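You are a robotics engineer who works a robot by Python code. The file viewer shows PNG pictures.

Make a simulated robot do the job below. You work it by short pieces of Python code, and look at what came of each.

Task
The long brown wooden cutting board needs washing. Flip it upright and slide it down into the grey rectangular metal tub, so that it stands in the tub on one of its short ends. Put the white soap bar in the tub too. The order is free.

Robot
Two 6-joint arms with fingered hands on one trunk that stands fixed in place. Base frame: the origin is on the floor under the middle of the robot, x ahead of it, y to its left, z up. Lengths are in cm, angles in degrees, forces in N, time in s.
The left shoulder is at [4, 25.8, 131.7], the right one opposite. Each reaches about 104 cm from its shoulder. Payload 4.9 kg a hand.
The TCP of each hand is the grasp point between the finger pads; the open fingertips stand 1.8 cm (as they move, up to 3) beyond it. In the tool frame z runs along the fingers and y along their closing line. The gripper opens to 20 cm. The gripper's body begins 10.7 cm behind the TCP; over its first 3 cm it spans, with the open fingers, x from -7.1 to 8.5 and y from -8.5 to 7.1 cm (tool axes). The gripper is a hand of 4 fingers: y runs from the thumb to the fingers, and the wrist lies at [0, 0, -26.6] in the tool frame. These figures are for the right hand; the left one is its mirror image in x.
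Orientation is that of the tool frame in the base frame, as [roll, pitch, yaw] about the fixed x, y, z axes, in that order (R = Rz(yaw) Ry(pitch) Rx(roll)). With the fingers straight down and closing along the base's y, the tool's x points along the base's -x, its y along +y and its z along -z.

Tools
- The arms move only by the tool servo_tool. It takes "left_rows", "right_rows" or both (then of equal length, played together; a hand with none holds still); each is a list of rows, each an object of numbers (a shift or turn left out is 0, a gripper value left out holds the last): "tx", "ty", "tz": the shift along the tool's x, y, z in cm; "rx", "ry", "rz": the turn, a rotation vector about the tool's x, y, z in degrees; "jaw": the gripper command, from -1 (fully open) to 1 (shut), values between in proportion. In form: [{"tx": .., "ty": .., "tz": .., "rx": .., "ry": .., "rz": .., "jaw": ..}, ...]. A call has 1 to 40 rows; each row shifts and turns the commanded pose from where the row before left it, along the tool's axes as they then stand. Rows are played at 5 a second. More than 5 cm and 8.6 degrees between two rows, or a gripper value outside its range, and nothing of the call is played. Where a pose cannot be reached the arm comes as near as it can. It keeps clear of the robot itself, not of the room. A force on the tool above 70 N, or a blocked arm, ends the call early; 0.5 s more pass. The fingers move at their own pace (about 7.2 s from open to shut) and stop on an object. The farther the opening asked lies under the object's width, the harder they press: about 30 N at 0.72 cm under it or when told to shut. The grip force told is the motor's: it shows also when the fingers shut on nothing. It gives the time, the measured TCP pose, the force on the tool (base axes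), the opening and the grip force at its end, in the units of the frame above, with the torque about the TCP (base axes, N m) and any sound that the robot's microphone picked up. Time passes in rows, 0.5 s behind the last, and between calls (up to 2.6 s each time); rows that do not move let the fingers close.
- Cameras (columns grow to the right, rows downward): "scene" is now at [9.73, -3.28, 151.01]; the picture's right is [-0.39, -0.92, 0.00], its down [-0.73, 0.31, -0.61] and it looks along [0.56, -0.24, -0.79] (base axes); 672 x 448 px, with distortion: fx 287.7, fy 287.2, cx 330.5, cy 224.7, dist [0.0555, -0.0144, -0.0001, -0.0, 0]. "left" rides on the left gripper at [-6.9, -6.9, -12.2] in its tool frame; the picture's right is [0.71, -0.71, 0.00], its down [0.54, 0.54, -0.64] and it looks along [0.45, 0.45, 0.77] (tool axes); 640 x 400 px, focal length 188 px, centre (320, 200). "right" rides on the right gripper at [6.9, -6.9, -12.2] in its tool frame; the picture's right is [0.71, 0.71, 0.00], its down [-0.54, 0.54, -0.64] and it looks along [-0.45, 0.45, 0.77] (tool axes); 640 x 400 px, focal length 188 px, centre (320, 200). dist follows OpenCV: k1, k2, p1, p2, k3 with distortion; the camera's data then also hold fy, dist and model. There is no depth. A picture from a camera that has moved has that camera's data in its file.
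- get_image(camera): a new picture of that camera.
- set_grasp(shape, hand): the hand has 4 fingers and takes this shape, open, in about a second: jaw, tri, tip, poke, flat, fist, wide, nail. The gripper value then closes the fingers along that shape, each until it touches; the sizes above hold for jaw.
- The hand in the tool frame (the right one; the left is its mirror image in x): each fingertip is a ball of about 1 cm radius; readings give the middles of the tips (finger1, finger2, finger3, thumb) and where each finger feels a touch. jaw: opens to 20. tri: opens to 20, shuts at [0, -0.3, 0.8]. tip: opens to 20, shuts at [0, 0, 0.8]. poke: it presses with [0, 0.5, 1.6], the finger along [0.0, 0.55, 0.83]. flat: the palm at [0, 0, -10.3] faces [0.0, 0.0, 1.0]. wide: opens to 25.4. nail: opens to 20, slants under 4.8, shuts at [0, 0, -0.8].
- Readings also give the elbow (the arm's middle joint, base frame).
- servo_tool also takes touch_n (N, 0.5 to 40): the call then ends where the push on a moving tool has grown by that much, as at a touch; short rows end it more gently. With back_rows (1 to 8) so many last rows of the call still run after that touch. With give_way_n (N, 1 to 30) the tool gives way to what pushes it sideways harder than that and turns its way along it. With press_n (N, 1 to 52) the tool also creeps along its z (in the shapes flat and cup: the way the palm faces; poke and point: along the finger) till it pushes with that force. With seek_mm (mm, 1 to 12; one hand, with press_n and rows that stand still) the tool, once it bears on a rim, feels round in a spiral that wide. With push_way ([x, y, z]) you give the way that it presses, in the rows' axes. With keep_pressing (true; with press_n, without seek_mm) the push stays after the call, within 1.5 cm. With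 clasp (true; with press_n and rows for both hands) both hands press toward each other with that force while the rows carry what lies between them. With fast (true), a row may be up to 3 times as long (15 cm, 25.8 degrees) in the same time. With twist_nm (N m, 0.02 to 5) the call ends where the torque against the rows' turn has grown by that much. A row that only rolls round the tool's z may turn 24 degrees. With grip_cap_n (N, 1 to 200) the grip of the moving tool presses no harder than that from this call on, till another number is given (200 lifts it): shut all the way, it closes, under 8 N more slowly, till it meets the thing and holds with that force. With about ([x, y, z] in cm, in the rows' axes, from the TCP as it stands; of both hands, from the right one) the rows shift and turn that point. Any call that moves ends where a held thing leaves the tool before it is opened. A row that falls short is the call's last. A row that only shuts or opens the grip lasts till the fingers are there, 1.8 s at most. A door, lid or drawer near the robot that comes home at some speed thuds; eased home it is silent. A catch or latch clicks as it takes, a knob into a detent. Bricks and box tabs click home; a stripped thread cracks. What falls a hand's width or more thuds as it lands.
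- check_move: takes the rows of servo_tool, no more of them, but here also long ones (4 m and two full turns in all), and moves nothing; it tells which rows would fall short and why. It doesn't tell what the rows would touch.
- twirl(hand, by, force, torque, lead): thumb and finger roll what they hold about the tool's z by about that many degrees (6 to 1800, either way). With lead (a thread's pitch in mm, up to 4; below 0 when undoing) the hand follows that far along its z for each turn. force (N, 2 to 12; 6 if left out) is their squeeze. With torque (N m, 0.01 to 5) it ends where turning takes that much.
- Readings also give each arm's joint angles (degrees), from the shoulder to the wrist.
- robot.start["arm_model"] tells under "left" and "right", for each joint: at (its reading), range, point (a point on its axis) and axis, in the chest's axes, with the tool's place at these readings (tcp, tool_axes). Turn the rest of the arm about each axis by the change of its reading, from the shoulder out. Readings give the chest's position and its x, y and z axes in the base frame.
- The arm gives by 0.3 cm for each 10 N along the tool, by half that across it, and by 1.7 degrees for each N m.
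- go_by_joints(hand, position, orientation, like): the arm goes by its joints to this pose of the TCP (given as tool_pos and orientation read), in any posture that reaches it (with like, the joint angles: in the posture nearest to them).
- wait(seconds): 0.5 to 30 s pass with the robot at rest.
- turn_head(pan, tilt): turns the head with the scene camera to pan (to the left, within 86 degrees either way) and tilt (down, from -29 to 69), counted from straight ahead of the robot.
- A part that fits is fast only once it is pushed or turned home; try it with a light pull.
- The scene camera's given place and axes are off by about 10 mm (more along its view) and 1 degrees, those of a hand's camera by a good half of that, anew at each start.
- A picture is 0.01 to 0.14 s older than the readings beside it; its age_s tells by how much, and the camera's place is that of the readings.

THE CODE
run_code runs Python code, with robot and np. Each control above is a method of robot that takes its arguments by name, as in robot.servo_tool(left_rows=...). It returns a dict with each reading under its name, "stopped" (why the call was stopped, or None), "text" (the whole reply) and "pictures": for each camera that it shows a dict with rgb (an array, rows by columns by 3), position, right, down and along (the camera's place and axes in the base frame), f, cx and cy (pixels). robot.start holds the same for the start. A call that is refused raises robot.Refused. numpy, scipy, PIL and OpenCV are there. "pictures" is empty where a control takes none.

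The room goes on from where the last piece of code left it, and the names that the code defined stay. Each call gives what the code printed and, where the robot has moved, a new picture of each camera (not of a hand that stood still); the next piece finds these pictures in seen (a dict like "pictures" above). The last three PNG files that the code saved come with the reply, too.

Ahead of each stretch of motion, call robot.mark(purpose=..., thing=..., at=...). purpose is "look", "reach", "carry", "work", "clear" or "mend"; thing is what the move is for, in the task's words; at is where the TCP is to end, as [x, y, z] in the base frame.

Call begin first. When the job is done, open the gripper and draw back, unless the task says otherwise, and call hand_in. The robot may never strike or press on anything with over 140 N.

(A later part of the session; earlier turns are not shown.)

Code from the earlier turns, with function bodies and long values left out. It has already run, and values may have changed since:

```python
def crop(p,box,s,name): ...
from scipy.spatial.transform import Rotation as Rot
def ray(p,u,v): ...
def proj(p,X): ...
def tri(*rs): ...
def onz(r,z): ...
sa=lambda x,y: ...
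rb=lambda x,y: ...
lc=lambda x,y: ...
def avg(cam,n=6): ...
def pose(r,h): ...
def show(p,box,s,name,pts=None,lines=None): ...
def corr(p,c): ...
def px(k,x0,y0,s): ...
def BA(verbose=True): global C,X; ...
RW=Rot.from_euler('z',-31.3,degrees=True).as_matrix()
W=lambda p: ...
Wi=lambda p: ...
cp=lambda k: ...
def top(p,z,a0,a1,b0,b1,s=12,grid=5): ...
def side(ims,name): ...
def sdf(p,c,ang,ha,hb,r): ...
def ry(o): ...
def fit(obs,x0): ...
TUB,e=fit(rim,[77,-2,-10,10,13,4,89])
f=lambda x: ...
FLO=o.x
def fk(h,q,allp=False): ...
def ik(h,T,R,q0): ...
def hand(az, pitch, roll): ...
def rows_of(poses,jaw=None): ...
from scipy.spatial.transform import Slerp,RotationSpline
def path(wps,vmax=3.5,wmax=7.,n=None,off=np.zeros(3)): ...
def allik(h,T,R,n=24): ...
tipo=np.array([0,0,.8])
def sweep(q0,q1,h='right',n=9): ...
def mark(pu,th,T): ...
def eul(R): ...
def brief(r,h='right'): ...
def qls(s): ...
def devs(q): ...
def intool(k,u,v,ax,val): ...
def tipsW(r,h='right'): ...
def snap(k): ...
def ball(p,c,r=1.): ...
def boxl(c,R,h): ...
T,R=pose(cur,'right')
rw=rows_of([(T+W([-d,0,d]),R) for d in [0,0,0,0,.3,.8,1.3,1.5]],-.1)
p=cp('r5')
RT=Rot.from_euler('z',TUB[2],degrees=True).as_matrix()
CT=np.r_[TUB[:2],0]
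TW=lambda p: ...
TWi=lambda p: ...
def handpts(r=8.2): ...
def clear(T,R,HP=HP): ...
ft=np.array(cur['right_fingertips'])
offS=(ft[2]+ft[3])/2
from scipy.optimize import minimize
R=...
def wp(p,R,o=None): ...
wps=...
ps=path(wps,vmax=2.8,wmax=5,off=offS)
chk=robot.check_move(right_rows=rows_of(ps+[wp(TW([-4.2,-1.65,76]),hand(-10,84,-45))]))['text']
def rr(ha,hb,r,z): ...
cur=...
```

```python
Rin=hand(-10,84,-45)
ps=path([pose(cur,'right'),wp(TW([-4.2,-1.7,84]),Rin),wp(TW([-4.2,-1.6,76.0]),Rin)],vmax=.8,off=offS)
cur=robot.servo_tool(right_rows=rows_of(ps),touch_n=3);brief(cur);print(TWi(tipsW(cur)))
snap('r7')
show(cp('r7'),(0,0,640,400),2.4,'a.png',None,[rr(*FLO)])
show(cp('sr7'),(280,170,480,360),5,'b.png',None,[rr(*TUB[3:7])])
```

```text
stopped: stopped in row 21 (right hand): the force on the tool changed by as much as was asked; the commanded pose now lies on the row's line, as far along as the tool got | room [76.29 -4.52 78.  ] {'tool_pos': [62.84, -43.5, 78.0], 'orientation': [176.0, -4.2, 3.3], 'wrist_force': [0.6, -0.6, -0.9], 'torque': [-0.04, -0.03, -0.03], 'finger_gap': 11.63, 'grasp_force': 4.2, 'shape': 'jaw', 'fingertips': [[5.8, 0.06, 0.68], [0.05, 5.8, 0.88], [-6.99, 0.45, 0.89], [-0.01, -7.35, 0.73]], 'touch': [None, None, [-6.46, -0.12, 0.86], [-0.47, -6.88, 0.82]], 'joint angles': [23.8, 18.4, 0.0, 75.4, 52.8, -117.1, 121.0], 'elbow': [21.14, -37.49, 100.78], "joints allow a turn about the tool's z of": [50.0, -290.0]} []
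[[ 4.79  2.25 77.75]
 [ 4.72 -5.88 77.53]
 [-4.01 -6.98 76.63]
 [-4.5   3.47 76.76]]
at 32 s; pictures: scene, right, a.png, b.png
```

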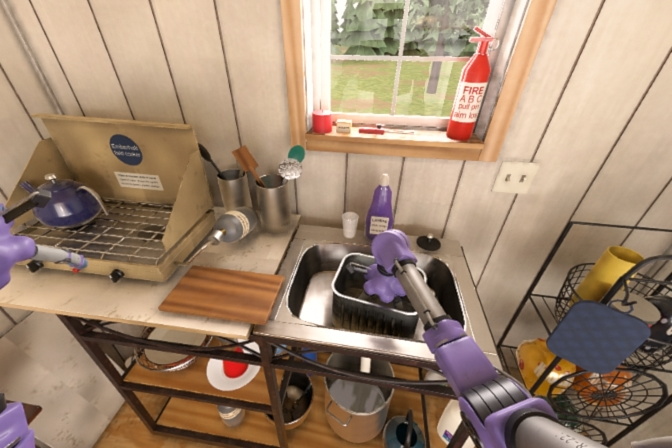

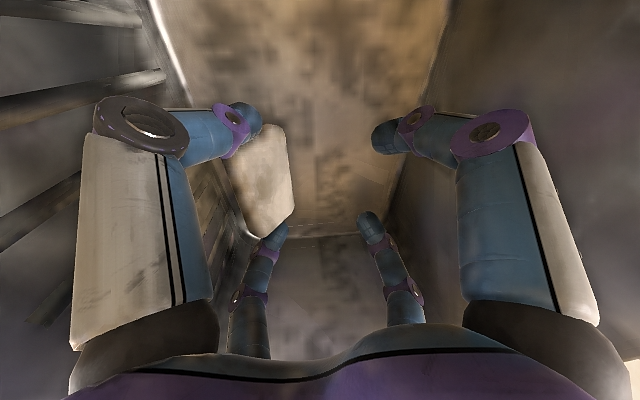

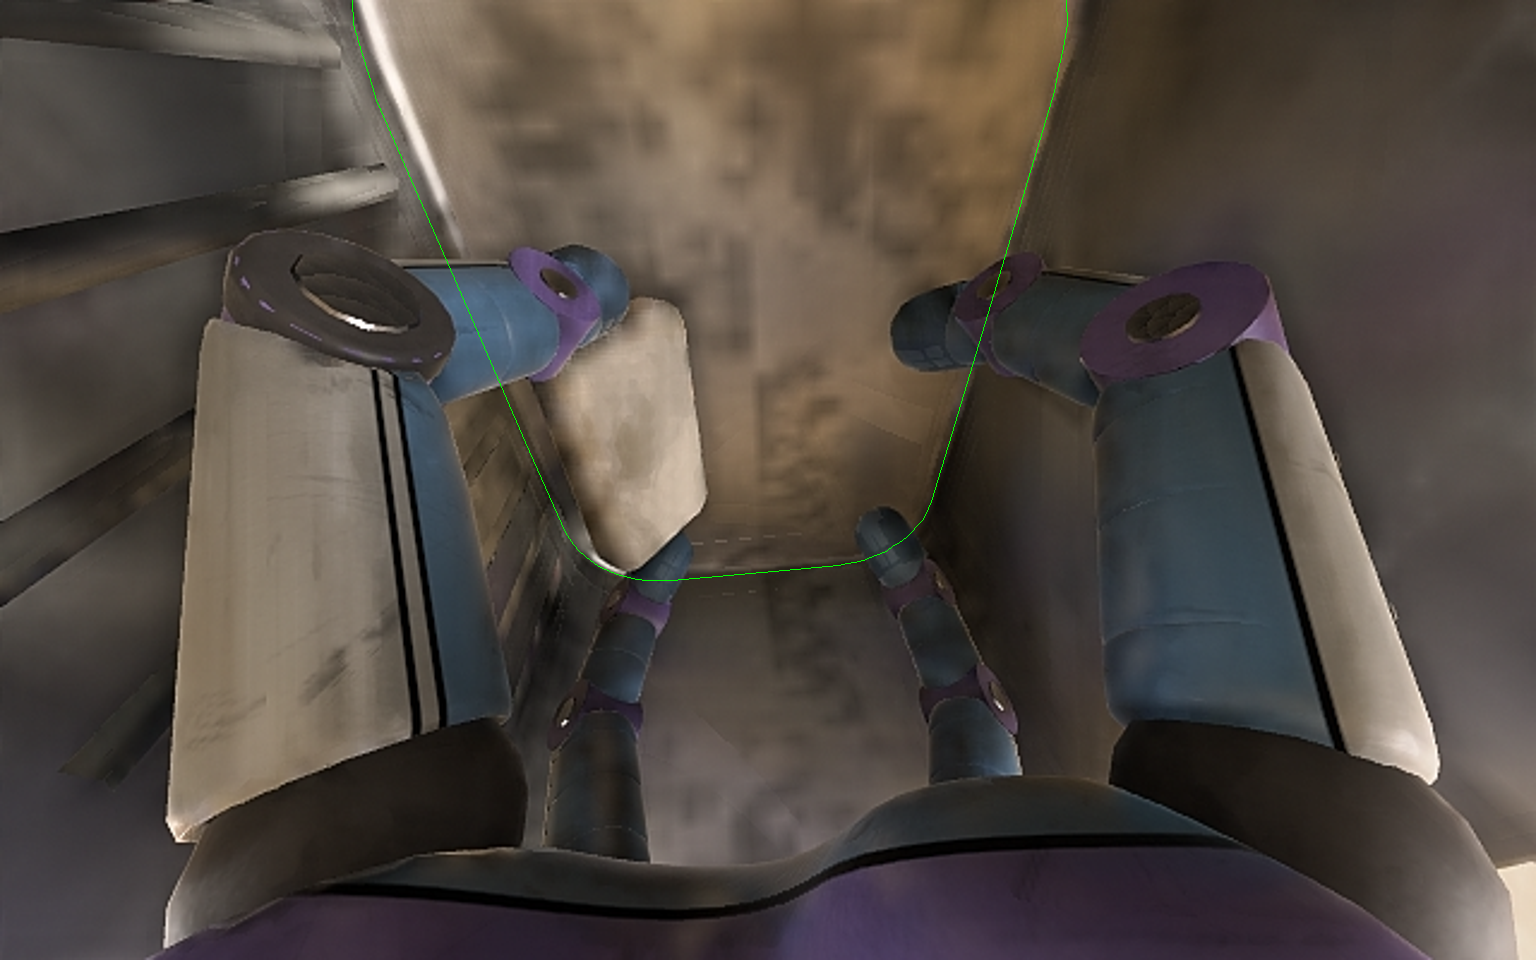

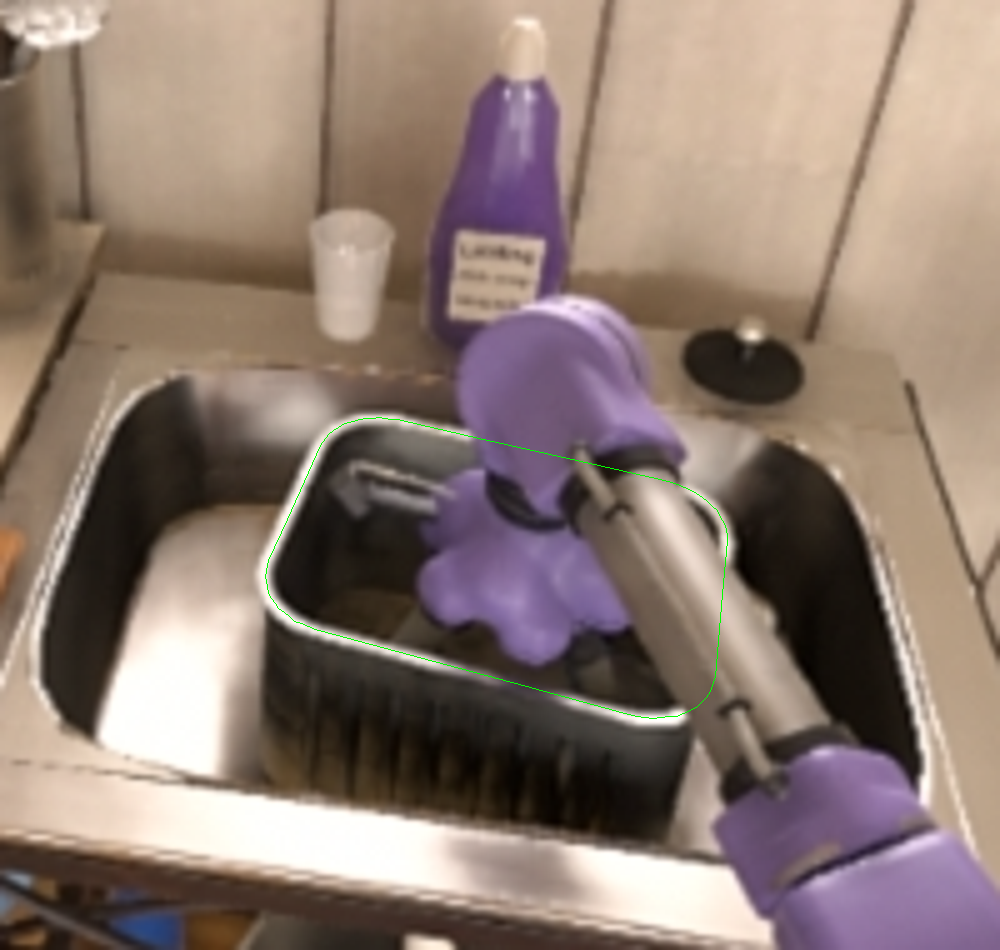

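```python
ps=path([pose(cur,'right'),wp(TW([-4.2,-1.65,85]),Rin),wp(TW([-4.0,-1.3,94]),hand(-10,80,-45))],vmax=2.5,off=offS)
print([round(clear(*p).min(),1) for p in ps])
mark('clear','white soap bar',ps[-1][0])
cur=robot.servo_tool(right_rows=[{'jaw':-.48},{'jaw':-.48},{'jaw':-.48}]);brief(cur)
if not any(cur.get('right_touch') or []) and cur['right_finger_gap']>14:
    cur=robot.servo_tool(right_rows=rows_of(ps));brief(cur);print(TWi(tipsW(cur)))
snap('r8')
show(cp('r8'),(0,0,640,400),2.4,'a.png',None,[rr(*FLO),rr(*TUB[3:7])])
```

```text
[np.float64(0.8), np.float64(0.8), np.float64(0.8), np.float64(0.9), np.float64(1.0), np.float64(1.3), np.float64(1.9), np.float64(3.5), np.float64(4.4), np.float64(4.8)]
stopped: None | room [76.29 -4.52 78.01] {'tool_pos': [62.84, -43.5, 78.01], 'orientation': [175.9, -4.1, 3.4], 'wrist_force': [0.2, -0.1, 0.9], 'mean force': [-0.06, -0.08, -0.16], 'torque': [0.0, -0.04, 0.01], 'finger_gap': 14.79, 'grasp_force': 0.0, 'shape': 'jaw', 'fingertips': [[8.24, -0.08, 0.85], [0.0, 8.3, 0.86], [-8.44, -0.12, 0.83], [-0.04, -8.4, 0.8]], 'joint angles': [23.9, 18.4, 0.0, 75.4, 52.8, -117.1, 121.0], 'elbow': [21.14, -37.49, 100.78], "joints allow a turn about the tool's z of": [50.0, -290.0]} []
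stopped: None | room [76.23 -3.95 95.55] {'tool_pos': [63.08, -42.98, 95.55], 'orientation': [172.5, -6.9, 4.3], 'wrist_force': [0.0, 0.1, -0.2], 'torque': [0.04, 0.0, 0.0], 'finger_gap': 14.79, 'grasp_force': 0.1, 'shape': 'jaw', 'fingertips': [[8.38, -0.01, 0.8], [0.0, 8.3, 0.86], [-8.44, -0.12, 0.83], [-0.04, -8.4, 0.8]], 'joint angles': [30.3, 20.9, 0.0, 91.9, 77.4, -152.4, 146.9], 'elbow': [24.3, -39.02, 103.43], "joints allow a turn about the tool's z of": [20.0, -320.0]} []
[[ 6.35  4.72 95.77]
 [ 6.33 -7.08 95.78]
 [-5.41 -7.13 93.7 ]
 [-5.35  4.67 93.67]]
at 36 s; pictures: scene, right, a.png
```

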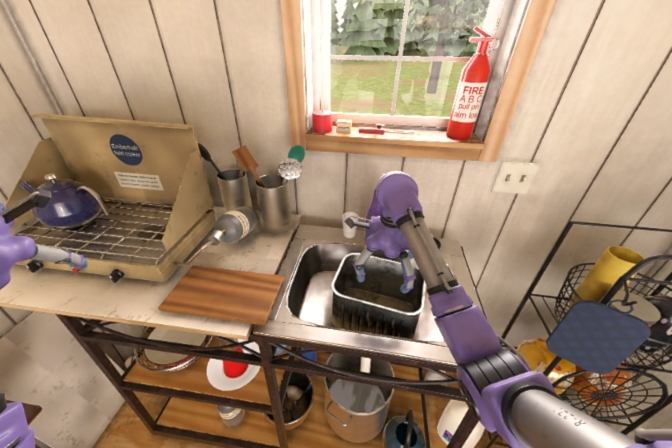

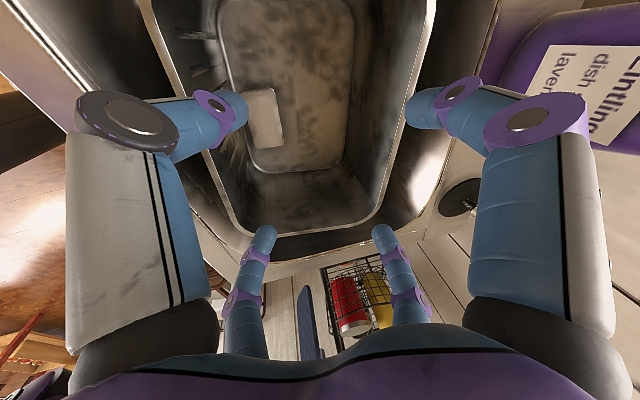

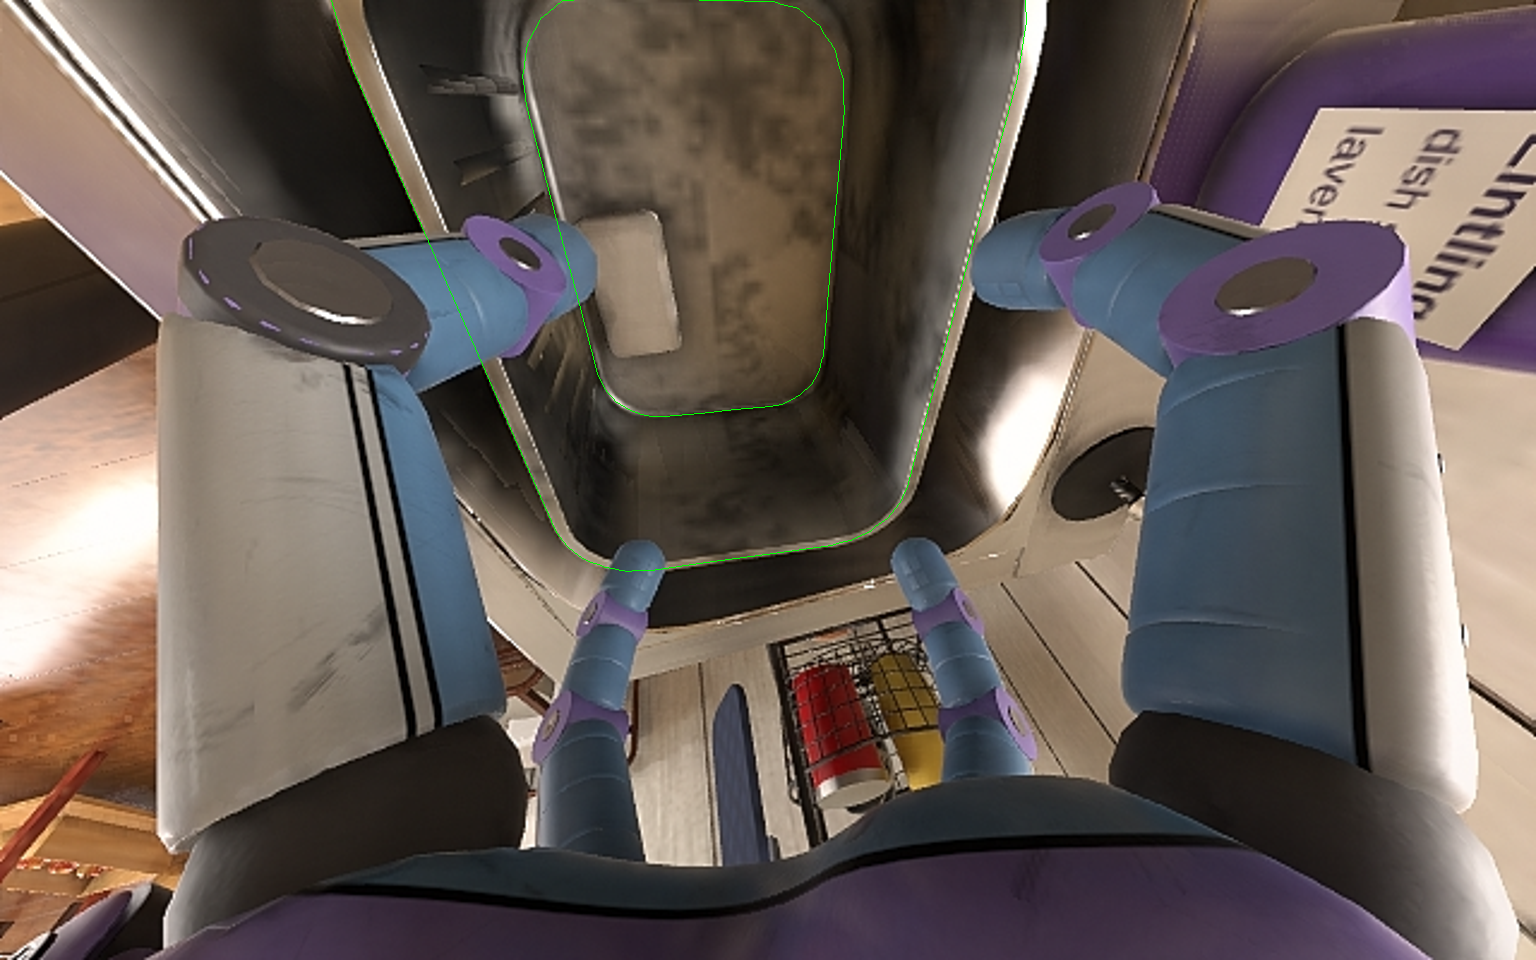

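```python
print('soap far edge',TWi(onz(ray(cp('r8'),273,88),76)),TWi(onz(ray(cp('r8'),283,146),76)))
print('pipe',Wi(tri(ray(cp('s'),130+385/7,70+645/7),ray(cp('l'),60+835/5,755/5))[0]),'reg',Wi(tri(ray(cp('s'),130+580/7,70+440/7),ray(cp('l'),60+735/5,530/5))[0]))
def lift_wps(th):
    L=[]
    for phi,psi,a,b in [(0,0,65.2,29.4),(15,0,65.2,29.4),(30,4,65.8,29.6),(45,14,66.8,30),(60,34,67.5,31),(75,58,67.5,32),(90,78,67.5,32)]:
        L.append(wp(W([a,b,88.2+26.4*np.sin(np.radians(phi))]),hand(90+psi,th+phi,0),tipo))
    return L
for th in [50,55,60]:
    q=[24,-1,0,84,67,-98,65];print(th)
    for p in lift_wps(th)+[wp(TW([4,0,120]),hand(170,th+90,0),tipo),wp(TW([4,0,100.4]),hand(170,th+90,0),tipo),wp(TW([11,0,99.6]),hand(170,th+75,0),tipo)]:
        q,e=ik('right',*p,q);ps_=fk('right',q,True)[2];print('  ',q.round(0),round(e,2),Wi(ps_[3]).round(0),Wi(ps_[5]).round(0))
```

```text
soap far edge [-2.75  3.06 76.  ] [-2.43 -5.58 76.  ]
pipe [69.71 54.7  92.96] reg [75.84 46.61 99.63]
50
   [  26.   -3.    0.   83.   63. -104.   68.] 0.0 [ 32.  -9. 100.] [ 65.  12. 109.]
   [  36.   -9.    0.   82.   60. -130.   87.] 0.0 [ 35.  -2. 104.] [ 65.  18. 120.]
   [  50.  -14.    0.   71.   64. -154.  102.] 0.0 [ 38.   3. 111.] [ 66.  25. 128.]
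   [  65.  -17.    0.   50.   61. -164.  101.] 0.74 [ 40.   7. 119.] [ 67.  33. 134.]
   [  71.  -23.    0.   41.   43. -162.   79.] 0.0 [ 38.  10. 124.] [ 62.  39. 137.]
   [  74.  -23.    0.   38.   18. -143.   38.] 6.05 [ 38.  10. 125.] [ 62.  40. 138.]
   [  58.  -23.    0.   66.   -0. -124.   -4.] 11.77 [ 36.   9. 116.] [ 60.  32. 137.]
   [  37.   12.    0.  114.   34. -140.  -13.] 0.0 [ 42. -14. 105.] [ 59.   0. 138.]
   [  15.   11.    0.  111.   12. -105.  -21.] 0.0 [ 31. -19.  97.] [ 59.   0. 118.]
   [  31.   19.    0.   92.   36. -117.  -17.] 0.0 [ 41. -20. 103.] [ 71.  -2. 122.]
55
   [  28.   -4.    0.   82.   60. -109.   72.] 0.0 [ 33.  -7. 100.] [ 65.  14. 111.]
   [  39.  -11.    0.   79.   57. -134.   90.] 0.0 [ 35.  -1. 105.] [ 65.  20. 121.]
   [  52.  -15.    0.   66.   62. -157.  104.] 0.0 [ 38.   4. 112.] [ 66.  27. 129.]
   [  67.  -18.    0.   45.   57. -164.  101.] 0.49 [ 40.   8. 121.] [ 66.  35. 134.]
   [  75.  -23.    0.   34.   35. -156.   74.] 0.78 [ 38.  10. 126.] [ 62.  41. 136.]
   [  93.  -23.    0.    2.    9. -121.   36.] 7.25 [ 38.  10. 137.] [ 62.  43. 137.]
   [  92.  -23.    0.    2.   -8. -105.   14.] 14.25 [ 39.  10. 136.] [ 62.  43. 135.]
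   [  98.    2.    0.    2.   -4. -108.   -8.] 24.01 [ 49.  -2. 140.] [ 83.  18. 144.]
   [ 75.  -2.   0.   2. -28. -88.   8.] 23.42 [ 48.   0. 125.] [ 79.  21. 113.]
   [ 82.  10.   0.   2.   0. -84. -24.] 16.24 [ 52.  -6. 130.] [ 88.   8. 122.]
60
   [  30.   -6.    0.   80.   56. -113.   75.] 0.0 [ 33.  -5. 101.] [ 65.  16. 112.]
   [  41.  -13.    0.   75.   55. -138.   92.] 0.0 [ 35.   1. 106.] [ 65.  22. 121.]
   [  55.  -17.    0.   61.   59. -159.  106.] 0.0 [ 38.   5. 114.] [ 66.  30. 129.]
   [  69.  -20.    0.   40.   53. -164.  102.] 0.11 [ 39.   8. 122.] [ 65.  37. 133.]
   [  92.  -23.    0.    2.   21. -132.   65.] 1.51 [ 39.  10. 136.] [ 62.  43. 135.]
   [  92.  -23.    0.    2.    4. -120.   36.] 8.58 [ 38.  10. 136.] [ 62.  43. 136.]
   [  90.  -23.    0.    2.  -14. -102.   15.] 15.54 [ 39.  10. 135.] [ 62.  43. 133.]
   [  96.   -1.    0.    2.  -12. -105.   -3.] 25.13 [ 48.  -1. 139.] [ 82.  21. 141.]
   [ 71.  -4.   0.   2. -41. -87.  19.] 23.76 [ 46.   1. 123.] [ 76.  23. 108.]
   [ 80.   8.   0.   2.  -8. -81. -19.] 17.45 [ 51.  -5. 129.] [ 87.  10. 120.]
at 36 s; pictures: none, as the robot has not moved
```

```python
RB=hand(90,50,0)
mark('reach','cutting board',wp(W([65.2,29.3,88.15]),RB,tipo)[0])
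cur=robot.set_grasp(shape='tip',hand='right');brief(cur)
q=[24,-1,0,84,67,-98,65]
for p in [wp(W([65.2,29.4,88.2]),RB,tipo),wp(W([65.2,30,100]),RB,tipo),wp(W([65.2,32,110]),RB,tipo),wp(W([65.2,32,116]),hand(90,45,0),tipo),wp(W([65.2,32,116]),hand(90,50,0),tipo),wp(W([72,18,120]),hand(40,42,0),tipo),wp(TW([4,0,120]),hand(-10,40,0),tipo),wp(TW([4,0,100.4]),hand(-10,50,0),tipo),wp(TW([11,0,99.6]),hand(-10,60,0),tipo)]:
    q,e=ik('right',*p,q);ps_=fk('right',q,True)[2];print('  ',q.round(0),round(e,2),Wi(ps_[3]).round(0),Wi(ps_[5]).round(0))
```

```text
stopped: None | room [76.26 -3.95 95.57] {'tool_pos': [63.11, -42.99, 95.57], 'orientation': [172.5, -6.9, 4.3], 'wrist_force': [0.2, 0.0, -0.5], 'torque': [-0.02, 0.0, -0.01], 'finger_gap': 19.74, 'grasp_force': 0.0, 'shape': 'tip', 'fingertips': [[14.15, -0.03, -0.96], [0.08, 11.02, 0.76], [-14.41, 0.03, -1.08], [0.01, -10.95, 0.81]], 'joint angles': [30.4, 20.9, 0.0, 91.8, 77.3, -152.4, 146.9], 'elbow': [24.58, -39.05, 103.2]} []
   [  26.   -3.    0.   83.   63. -104.   68.] 0.0 [ 32.  -9. 100.] [ 65.  12. 109.]
   [  33.   -4.    0.   90.   72. -121.   85.] 0.0 [ 35.  -6. 102.] [ 65.  12. 121.]
   [  43.   -6.    0.   90.   78. -134.   99.] 0.0 [ 38.  -2. 107.] [ 65.  14. 131.]
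   [  46.   -4.    0.   92.   85. -135.  103.] 0.0 [ 40.  -3. 108.] [ 65.  13. 135.]
   [  49.   -6.    0.   89.   86. -142.  108.] 0.0 [ 41.  -1. 110.] [ 65.  14. 137.]
   [  38.   -2.    0.  115.   54. -133.  134.] 0.0 [ 38.  -6. 104.] [ 56.   5. 138.]
   [  37.   12.    0.  114.   34. -140.  167.] 0.0 [ 42. -14. 105.] [ 59.   0. 138.]
   [  21.   14.    0.  107.   30. -120.  166.] 0.0 [ 35. -19.  99.] [ 63.  -0. 121.]
   [  34.   20.    0.   88.   42. -122.  166.] 0.0 [ 43. -19. 104.] [ 73.  -2. 123.]
at 37 s; pictures: scene, right
```

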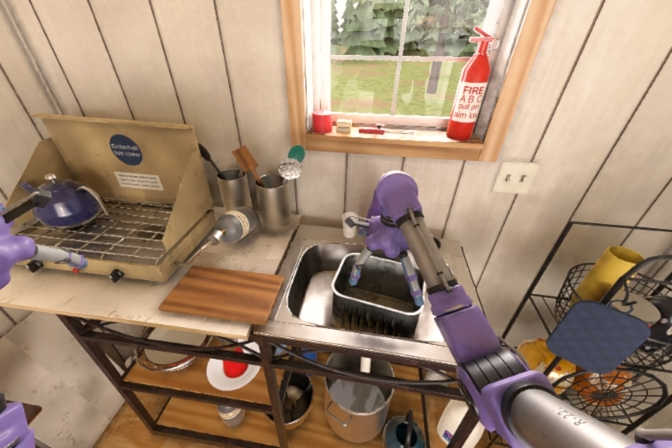

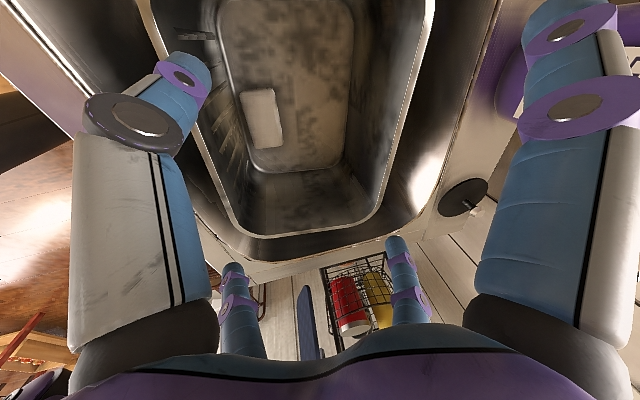

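```python
T,R=pose(cur,'right');sl=Slerp([0,1],Rot.from_matrix([R,RB]))
TIP=np.array([[14.6,0,-1.3],[0,11,.8],[-14.6,0,-1.3],[0,-11,.8]])
wps=[(T,R),wp(W([71,11,100.5]),sl(.52).as_matrix(),tipo),wp(W([66,26,99.5]),sl(.95).as_matrix(),tipo),wp(W([65.2,29.2,91.8]),RB,tipo)]
ps=path(wps,vmax=3,wmax=6,off=tipo)
for T_,R_ in ps: print(Wi(T_+TIP@R_.T).round(1).tolist())
chk=robot.check_move(right_rows=rows_of(ps+[wp(W([65.2,29.3,88.1]),RB,tipo)]))['text'];print(chk)
```

```text
[[87.8, 4.5, 98.6], [82.6, -12.9, 96.2], [64.2, -12.3, 95.1], [70.2, 5.0, 93.4]]
[[87.4, 5.3, 99.1], [82.6, -12.2, 96.5], [64.2, -12.0, 95.3], [69.8, 5.5, 93.8]]
[[86.4, 7.2, 100.4], [82.4, -10.5, 97.2], [64.1, -11.1, 95.9], [68.8, 6.7, 95.0]]
[[84.7, 10.2, 102.4], [82.2, -7.6, 98.2], [64.0, -9.6, 96.6], [67.3, 8.5, 96.6]]
[[82.7, 13.4, 104.3], [81.9, -4.2, 99.2], [64.0, -7.8, 97.2], [65.6, 10.5, 98.2]]
[[80.7, 16.6, 106.0], [81.6, -0.8, 99.9], [64.1, -5.8, 97.4], [64.0, 12.5, 99.5]]
[[78.6, 19.6, 107.4], [81.2, 2.8, 100.4], [64.3, -3.7, 97.2], [62.5, 14.4, 100.3]]
[[76.5, 22.6, 108.3], [80.7, 6.6, 100.4], [64.5, -1.3, 96.5], [61.0, 16.3, 100.6]]
[[74.1, 25.7, 109.0], [80.1, 10.7, 100.2], [64.8, 1.5, 95.6], [59.5, 18.4, 100.7]]
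[[71.8, 28.9, 109.6], [79.3, 15.0, 100.1], [65.0, 4.7, 94.7], [58.0, 20.7, 100.6]]
[[69.6, 31.9, 110.0], [78.4, 19.2, 99.9], [65.2, 8.1, 93.7], [56.7, 23.0, 100.3]]
[[67.8, 34.4, 110.2], [77.6, 22.9, 99.7], [65.2, 11.0, 92.9], [55.7, 25.0, 100.0]]
[[66.6, 36.2, 110.2], [77.0, 25.5, 99.4], [65.3, 13.3, 92.1], [55.0, 26.6, 99.6]]
[[65.9, 37.5, 108.7], [76.6, 27.3, 97.8], [65.3, 14.9, 90.2], [54.6, 27.8, 97.9]]
[[65.4, 38.5, 105.8], [76.3, 28.4, 94.8], [65.2, 16.0, 87.1], [54.3, 28.7, 94.9]]
[[65.3, 38.9, 103.7], [76.2, 29.0, 92.7], [65.2, 16.5, 84.9], [54.2, 29.1, 92.7]]
[[65.2, 39.0, 102.8], [76.2, 29.2, 91.8], [65.2, 16.7, 84.0], [54.2, 29.2, 91.8]]
every row is in reach
right fingertips at the last pose, as now bent (base frame): [[75.9, -0.6, 98.6], [80.3, -14.5, 88.2], [64.6, -19.3, 80.3], [61.5, -3.2, 88.1]]
at 37 s; pictures: scene
```

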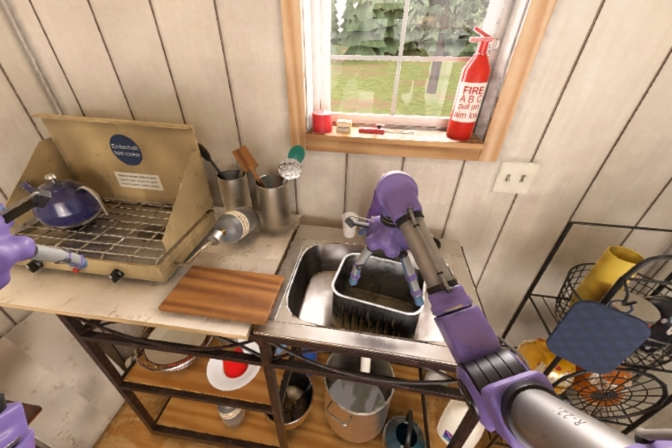

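```python
cur=robot.servo_tool(right_rows=rows_of(ps,-.88));brief(cur);print(Wi(tipsW(cur)))
snap('r9');p=cp('r9')
BH=np.array([8.27,14.77,.75]);BC=np.array([65.18,41.03,88.13])
show(p,(100,40,540,380),3.4,'a.png',[X['cNR'],X['k1']],[ball(p,t) for t in tipsW(cur)]+boxl(W(BC),RW,BH))
show(cp('sr9'),(150,200,380,360),6,'b.png',tipsW(cur),boxl(W(BC),RW,BH))
```

```text
stopped: None | room [65.24 28.68 92.55] {'tool_pos': [70.64, -9.39, 92.55], 'orientation': [179.6, -40.1, 59.2], 'wrist_force': [-0.6, -1.7, -0.2], 'torque': [0.03, 0.0, -0.01], 'finger_gap': 18.72, 'grasp_force': 0.1, 'shape': 'tip', 'fingertips': [[14.59, -0.02, -1.32], [0.03, 10.33, 0.82], [-14.57, -0.01, -1.33], [-0.06, -10.4, 0.75]], 'joint angles': [27.0, -2.5, 0.0, 86.4, 65.9, -109.1, 73.3], 'elbow': [23.63, -24.14, 99.99], "joints allow a turn about the tool's z of": [90.0, -240.0]} []
[[ 65.12  38.98 102.96]
 [ 75.57  29.27  92.  ]
 [ 65.32  16.67  84.18]
 [ 54.84  29.07  91.88]]
at 41 s; pictures: scene, right, a.png, b.png
```

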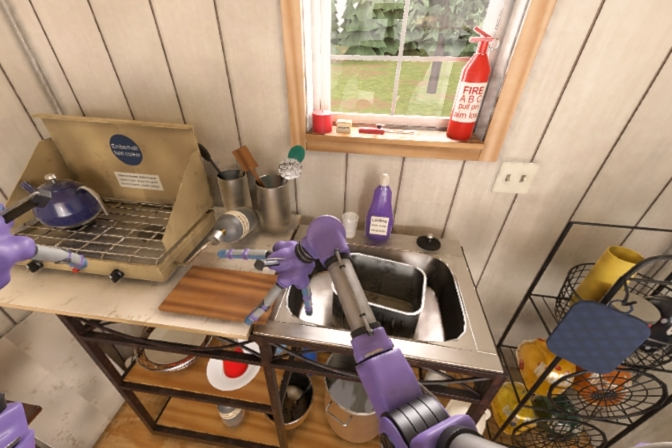

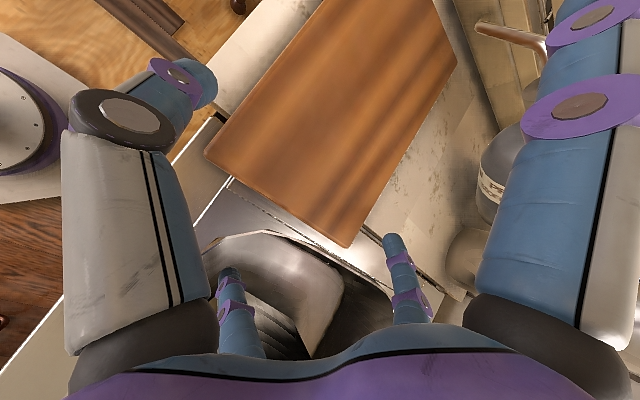

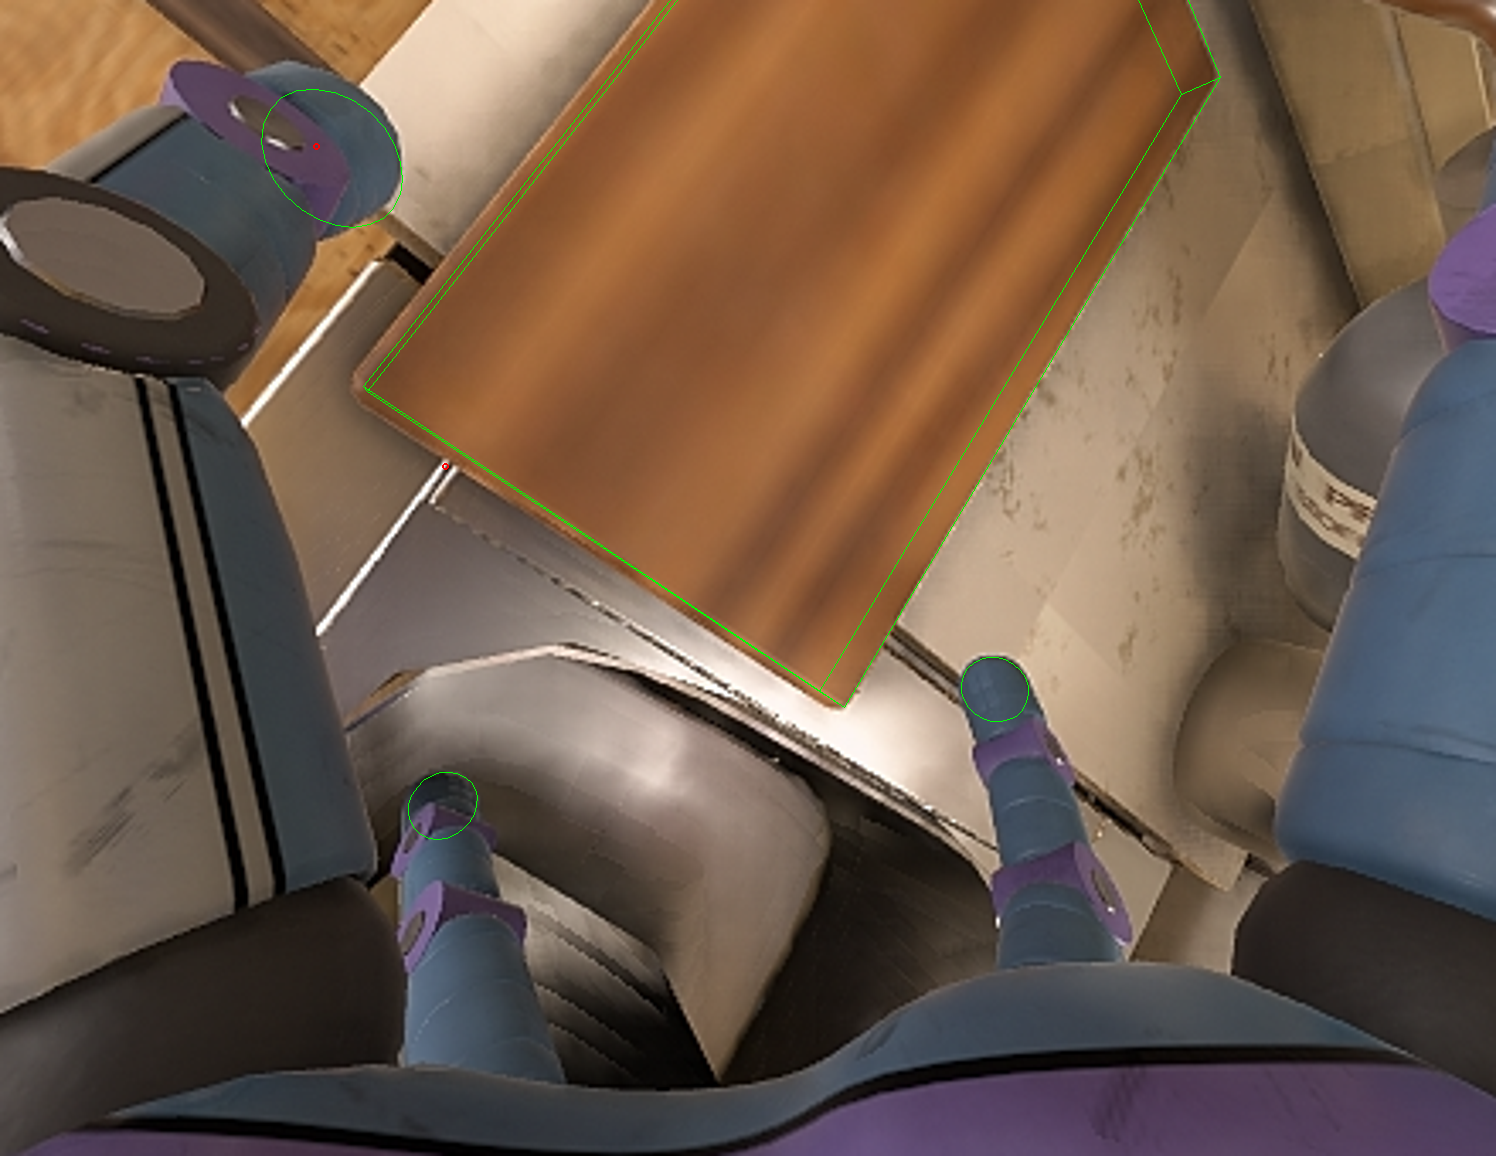

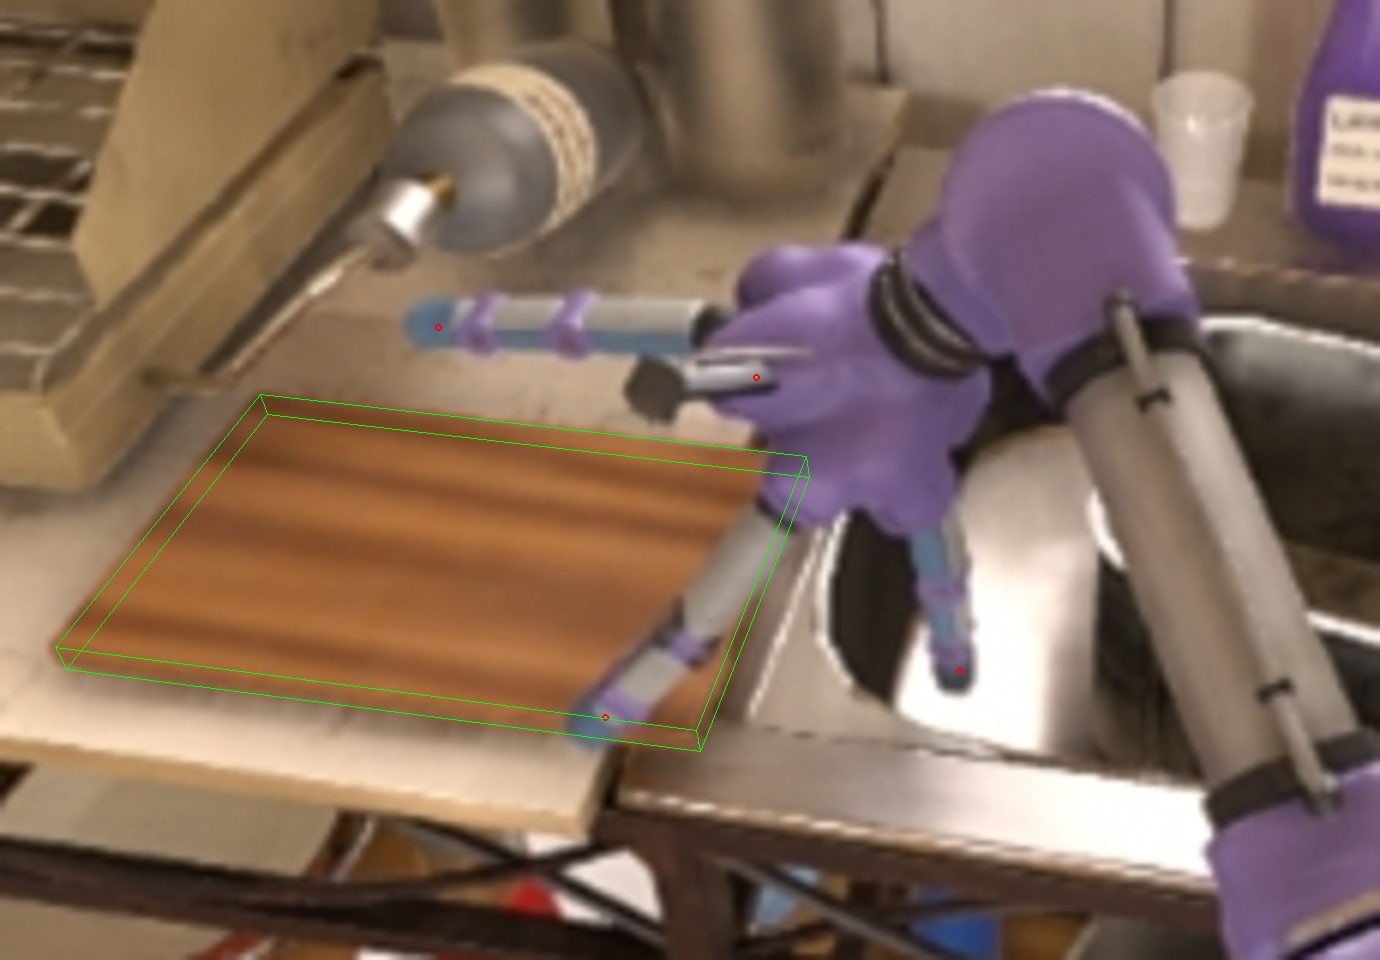

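```python
PB=np.array([65.05,28.75,88.12])
ps=path([pose(cur,'right'),wp(W(PB),RB,tipo)],vmax=1.,off=tipo)
cur=robot.servo_tool(right_rows=rows_of(ps,-.8),touch_n=4);brief(cur);print(Wi(tipsW(cur)))
def touchW(r):
    T,R=pose(r,'right');return [None if t is None else Wi(T+R@np.array(t)) for t in (r.get('right_touch') or [])]
if cur['stopped'] is None:
    cur=robot.servo_tool(right_rows=[{'jaw':-.4},{'jaw':-.4},{'jaw':-.4}],grip_cap_n=20);brief(cur);print(Wi(tipsW(cur)),touchW(cur))
snap('r10');p=cp('r10')
BH=np.array([8.37,14.85,.75]);BC=np.array([65.05,40.97,88.13])
show(p,(140,20,460,300),4.5,'a.png',None,boxl(W(BC),RW,BH))
show(cp('sr10'),(150,200,380,360),6,'b.png',tipsW(cur),boxl(W(BC),RW,BH))
```

```text
stopped: None | room [64.98 28.33 88.66] {'tool_pos': [70.24, -9.55, 88.66], 'orientation': [-179.9, -40.1, 58.5], 'wrist_force': [0.0, -0.7, 1.3], 'torque': [-0.02, -0.03, -0.07], 'finger_gap': 17.75, 'grasp_force': 0.2, 'shape': 'tip', 'fingertips': [[14.59, 0.02, -1.39], [-0.09, 10.03, 0.84], [-14.57, -0.01, -1.33], [-0.03, -9.95, 0.78]], 'joint angles': [24.8, -2.0, 0.0, 84.1, 64.0, -103.9, 68.7], 'elbow': [22.73, -24.53, 99.53], "joints allow a turn about the tool's z of": [100.0, -240.0]} []
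[[65.04 38.6  99.12]
 [75.01 28.78 87.95]
 [64.93 16.33 80.29]
 [55.03 28.83 88.06]]
stopped: None | room [65.01 28.26 88.69] {'tool_pos': [70.23, -9.63, 88.69], 'orientation': [180.0, -39.7, 58.9], 'wrist_force': [1.2, -2.9, 1.3], 'mean force': [0.39, -0.8, 0.25], 'torque': [-0.28, 0.1, 0.13], 'finger_gap': 16.29, 'grasp_force': 20.0, 'shape': 'tip', 'fingertips': [[12.4, 0.01, 0.28], [0.01, 9.11, 0.8], [-13.46, 0.21, -0.39], [0.09, -9.21, 0.79]], 'touch': [None, [0.03, 8.38, 0.95], [-13.22, -0.54, -0.05], [-0.01, -8.56, 0.77]], 'joint angles': [25.1, -2.1, 0.0, 83.9, 63.9, -104.5, 68.9], 'elbow': [22.76, -24.41, 99.21], "joints allow a turn about the tool's z of": [100.0, -240.0]} []
[[64.99 37.98 96.4 ]
 [74.12 28.81 88.08]
 [65.26 17.65 80.39]
 [55.8  28.8  88.14]] [None, array([73.39, 28.92, 87.98]), array([64.51, 18.05, 80.28]), array([56.45, 28.71, 88.09])]
at 45 s; pictures: scene, right, a.png, b.png
```

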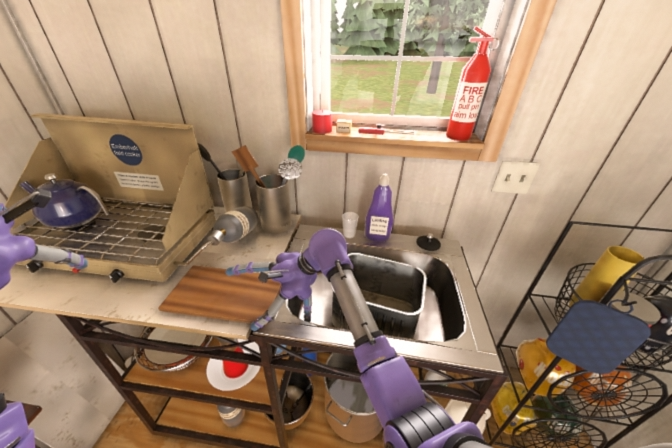

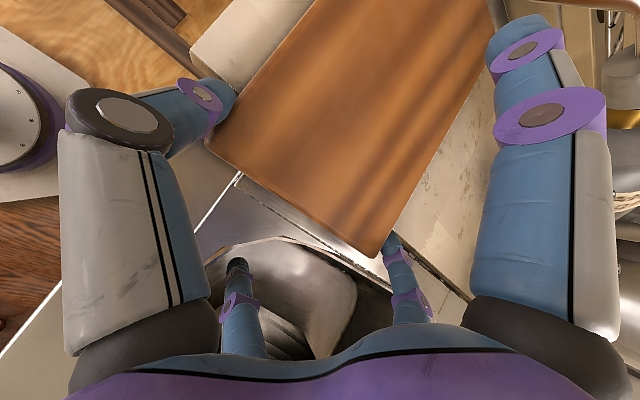

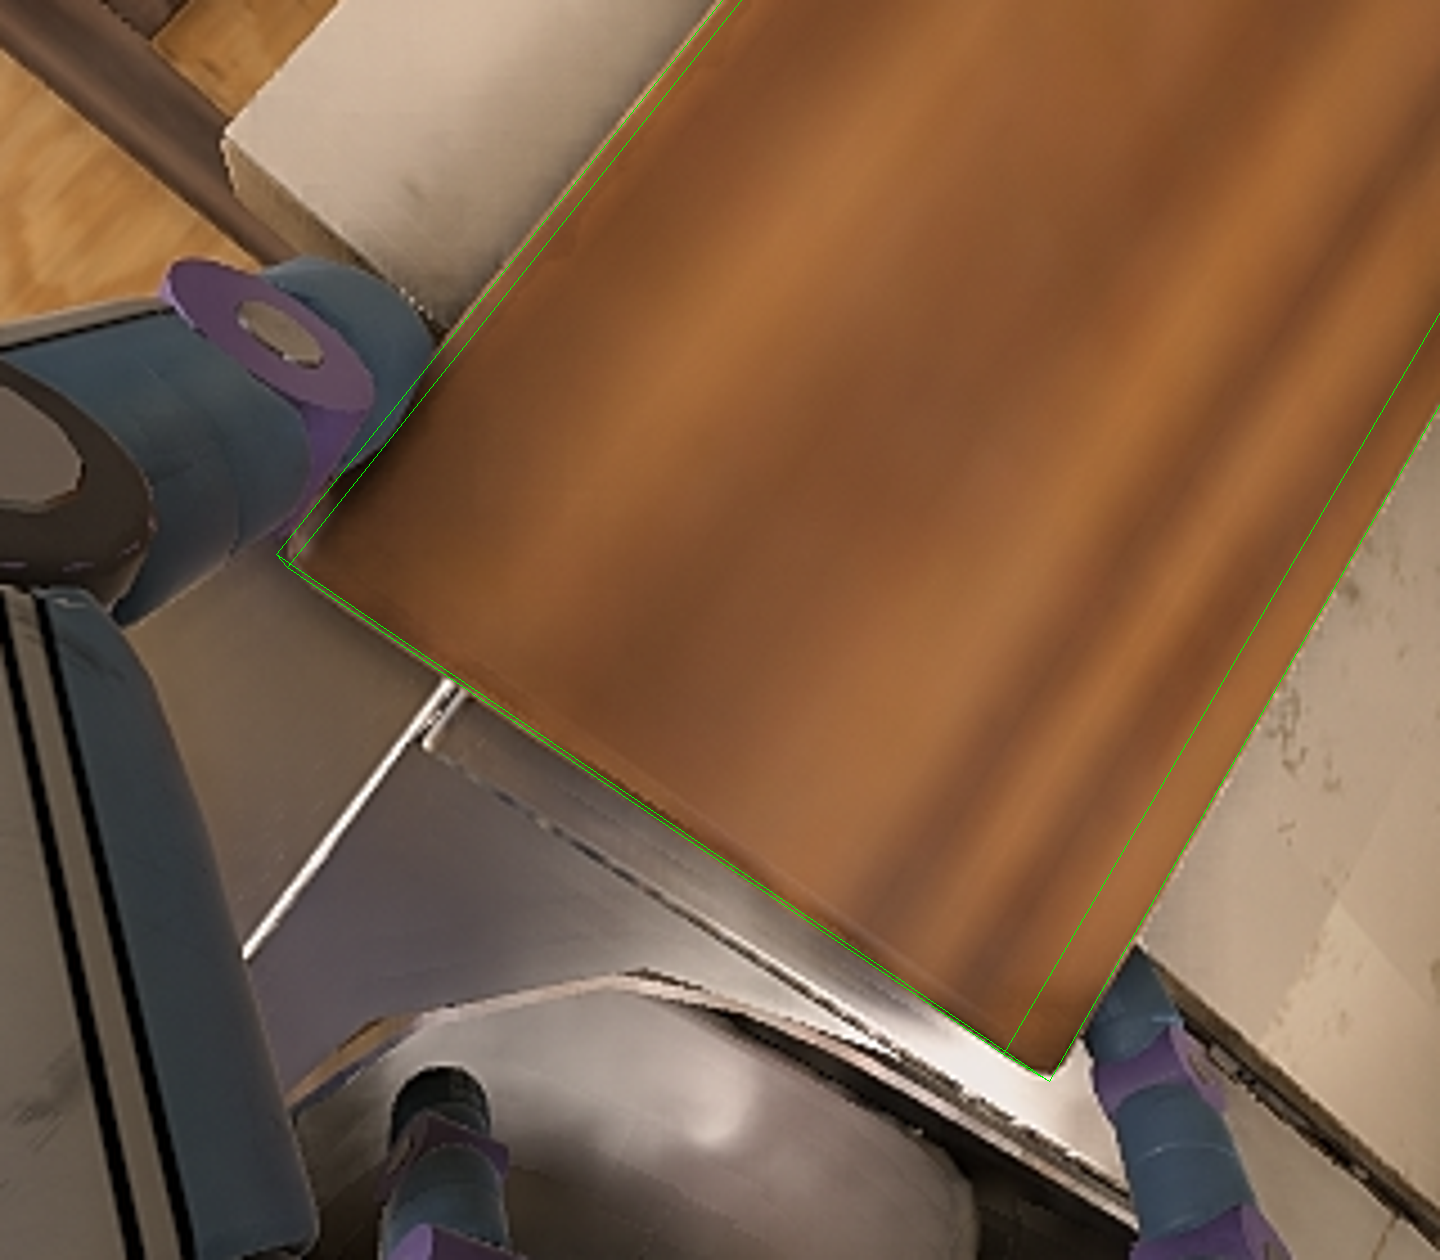

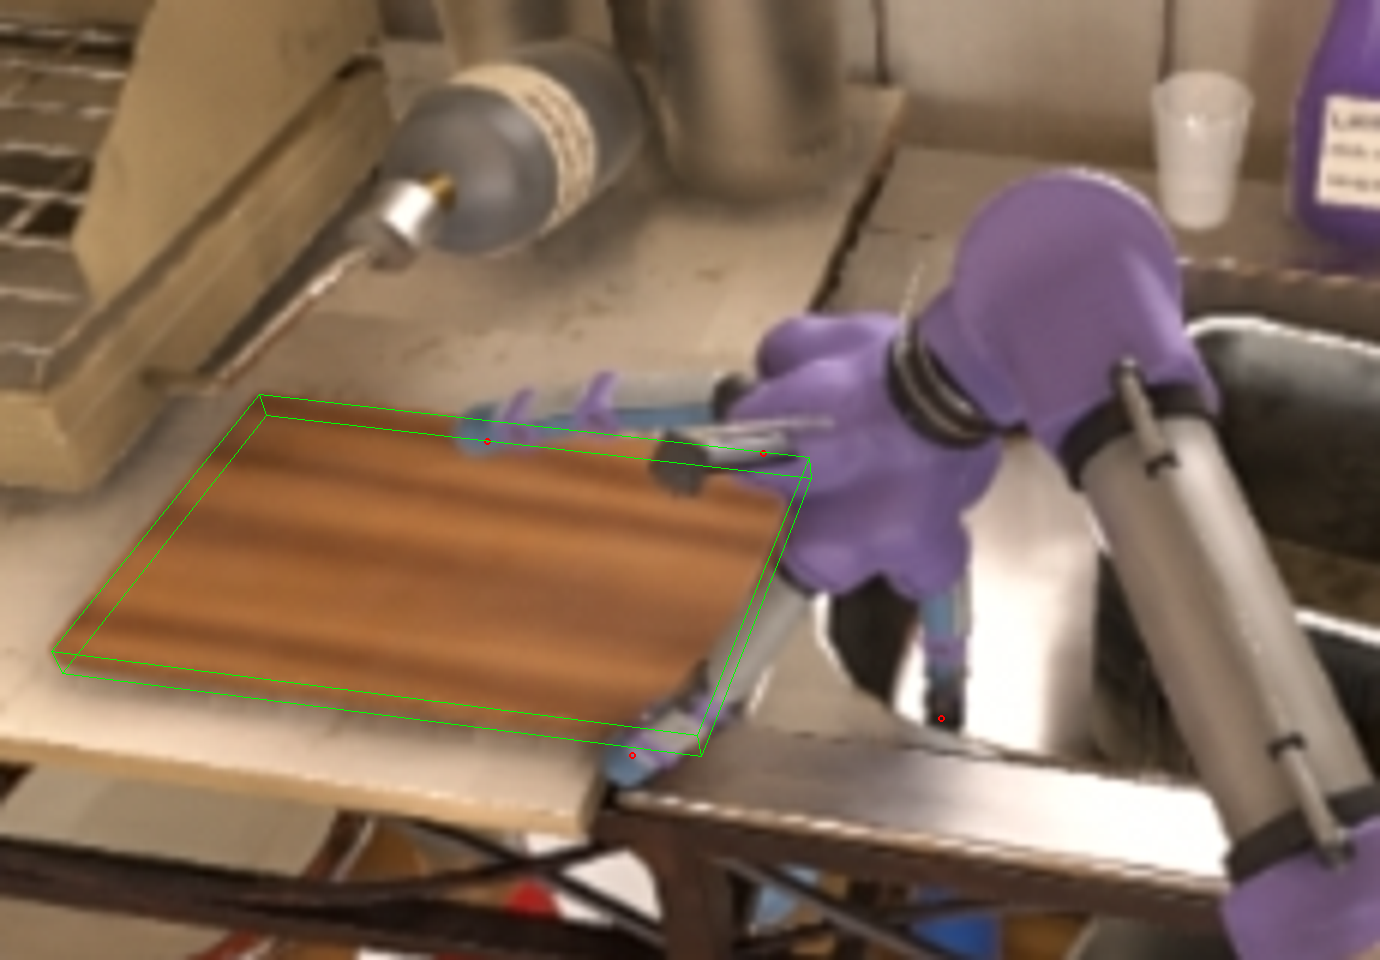

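```python
mark('carry','cutting board',wp(W([65,32,116]),RB,tipo)[0])
ps=path([pose(cur,'right'),wp(W([65.05,28.7,92.2]),RB,tipo)],vmax=1.,off=tipo)
cur=robot.servo_tool(right_rows=rows_of(ps)+[{},{},{}]);brief(cur);print(Wi(tipsW(cur)),touchW(cur))
def board_lines(r,phi,s=2.7,dn=0.):
    # board hinged at the pinch; phi: angle of the board from the tool's z toward the tool's +x
    T,R=pose(r,'right');ft=np.array(r['right_fingertips']);c=(ft[1]+ft[3])/2
    d=np.array([np.sin(np.radians(phi)),0,np.cos(np.radians(phi))]);n=np.array([d[2],0,-d[0]])
    Rb=R@np.stack([[0,1,0],d,n],1);cb=T+R@(c+d*(14.85-s)+n*dn)
    return boxl(cb,Rb,BH)
snap('r11');p=cp('r11')
show(p,(140,0,560,300),3.6,'a.png',None,board_lines(cur,41.3))
show(cp('sr11'),(150,200,380,360),6,'b.png',None,board_lines(cur,41.3))
```

```text
stopped: None | room [65.07 27.98 92.67] {'tool_pos': [70.14, -9.9, 92.67], 'orientation': [179.8, -39.9, 59.0], 'wrist_force': [1.3, -1.7, -3.0], 'mean force': [1.32, -2.1, -2.66], 'torque': [-0.21, 0.04, 0.21], 'finger_gap': 16.99, 'grasp_force': 19.8, 'shape': 'tip', 'fingertips': [[11.47, 0.02, 0.6], [-0.21, 9.14, 0.81], [-12.43, 0.15, 0.36], [0.05, -9.22, 0.86]], 'touch': [None, [-0.12, 8.43, 0.75], [-12.24, -0.38, 0.62], [0.0, -8.56, 0.78]], 'joint angles': [26.6, -2.0, 0.0, 87.5, 66.8, -110.2, 74.2], 'elbow': [23.64, -24.47, 99.62], "joints allow a turn about the tool's z of": [90.0, -240.0]} []
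[[65.05 37.16 99.57]
 [74.22 28.37 91.94]
 [65.27 18.68 84.42]
 [55.85 28.54 92.02]] [None, array([73.51, 28.39, 92.04]), array([64.74, 18.99, 84.34]), array([56.52, 28.45, 92.05])]
at 47 s; pictures: scene, right, a.png, b.png
```

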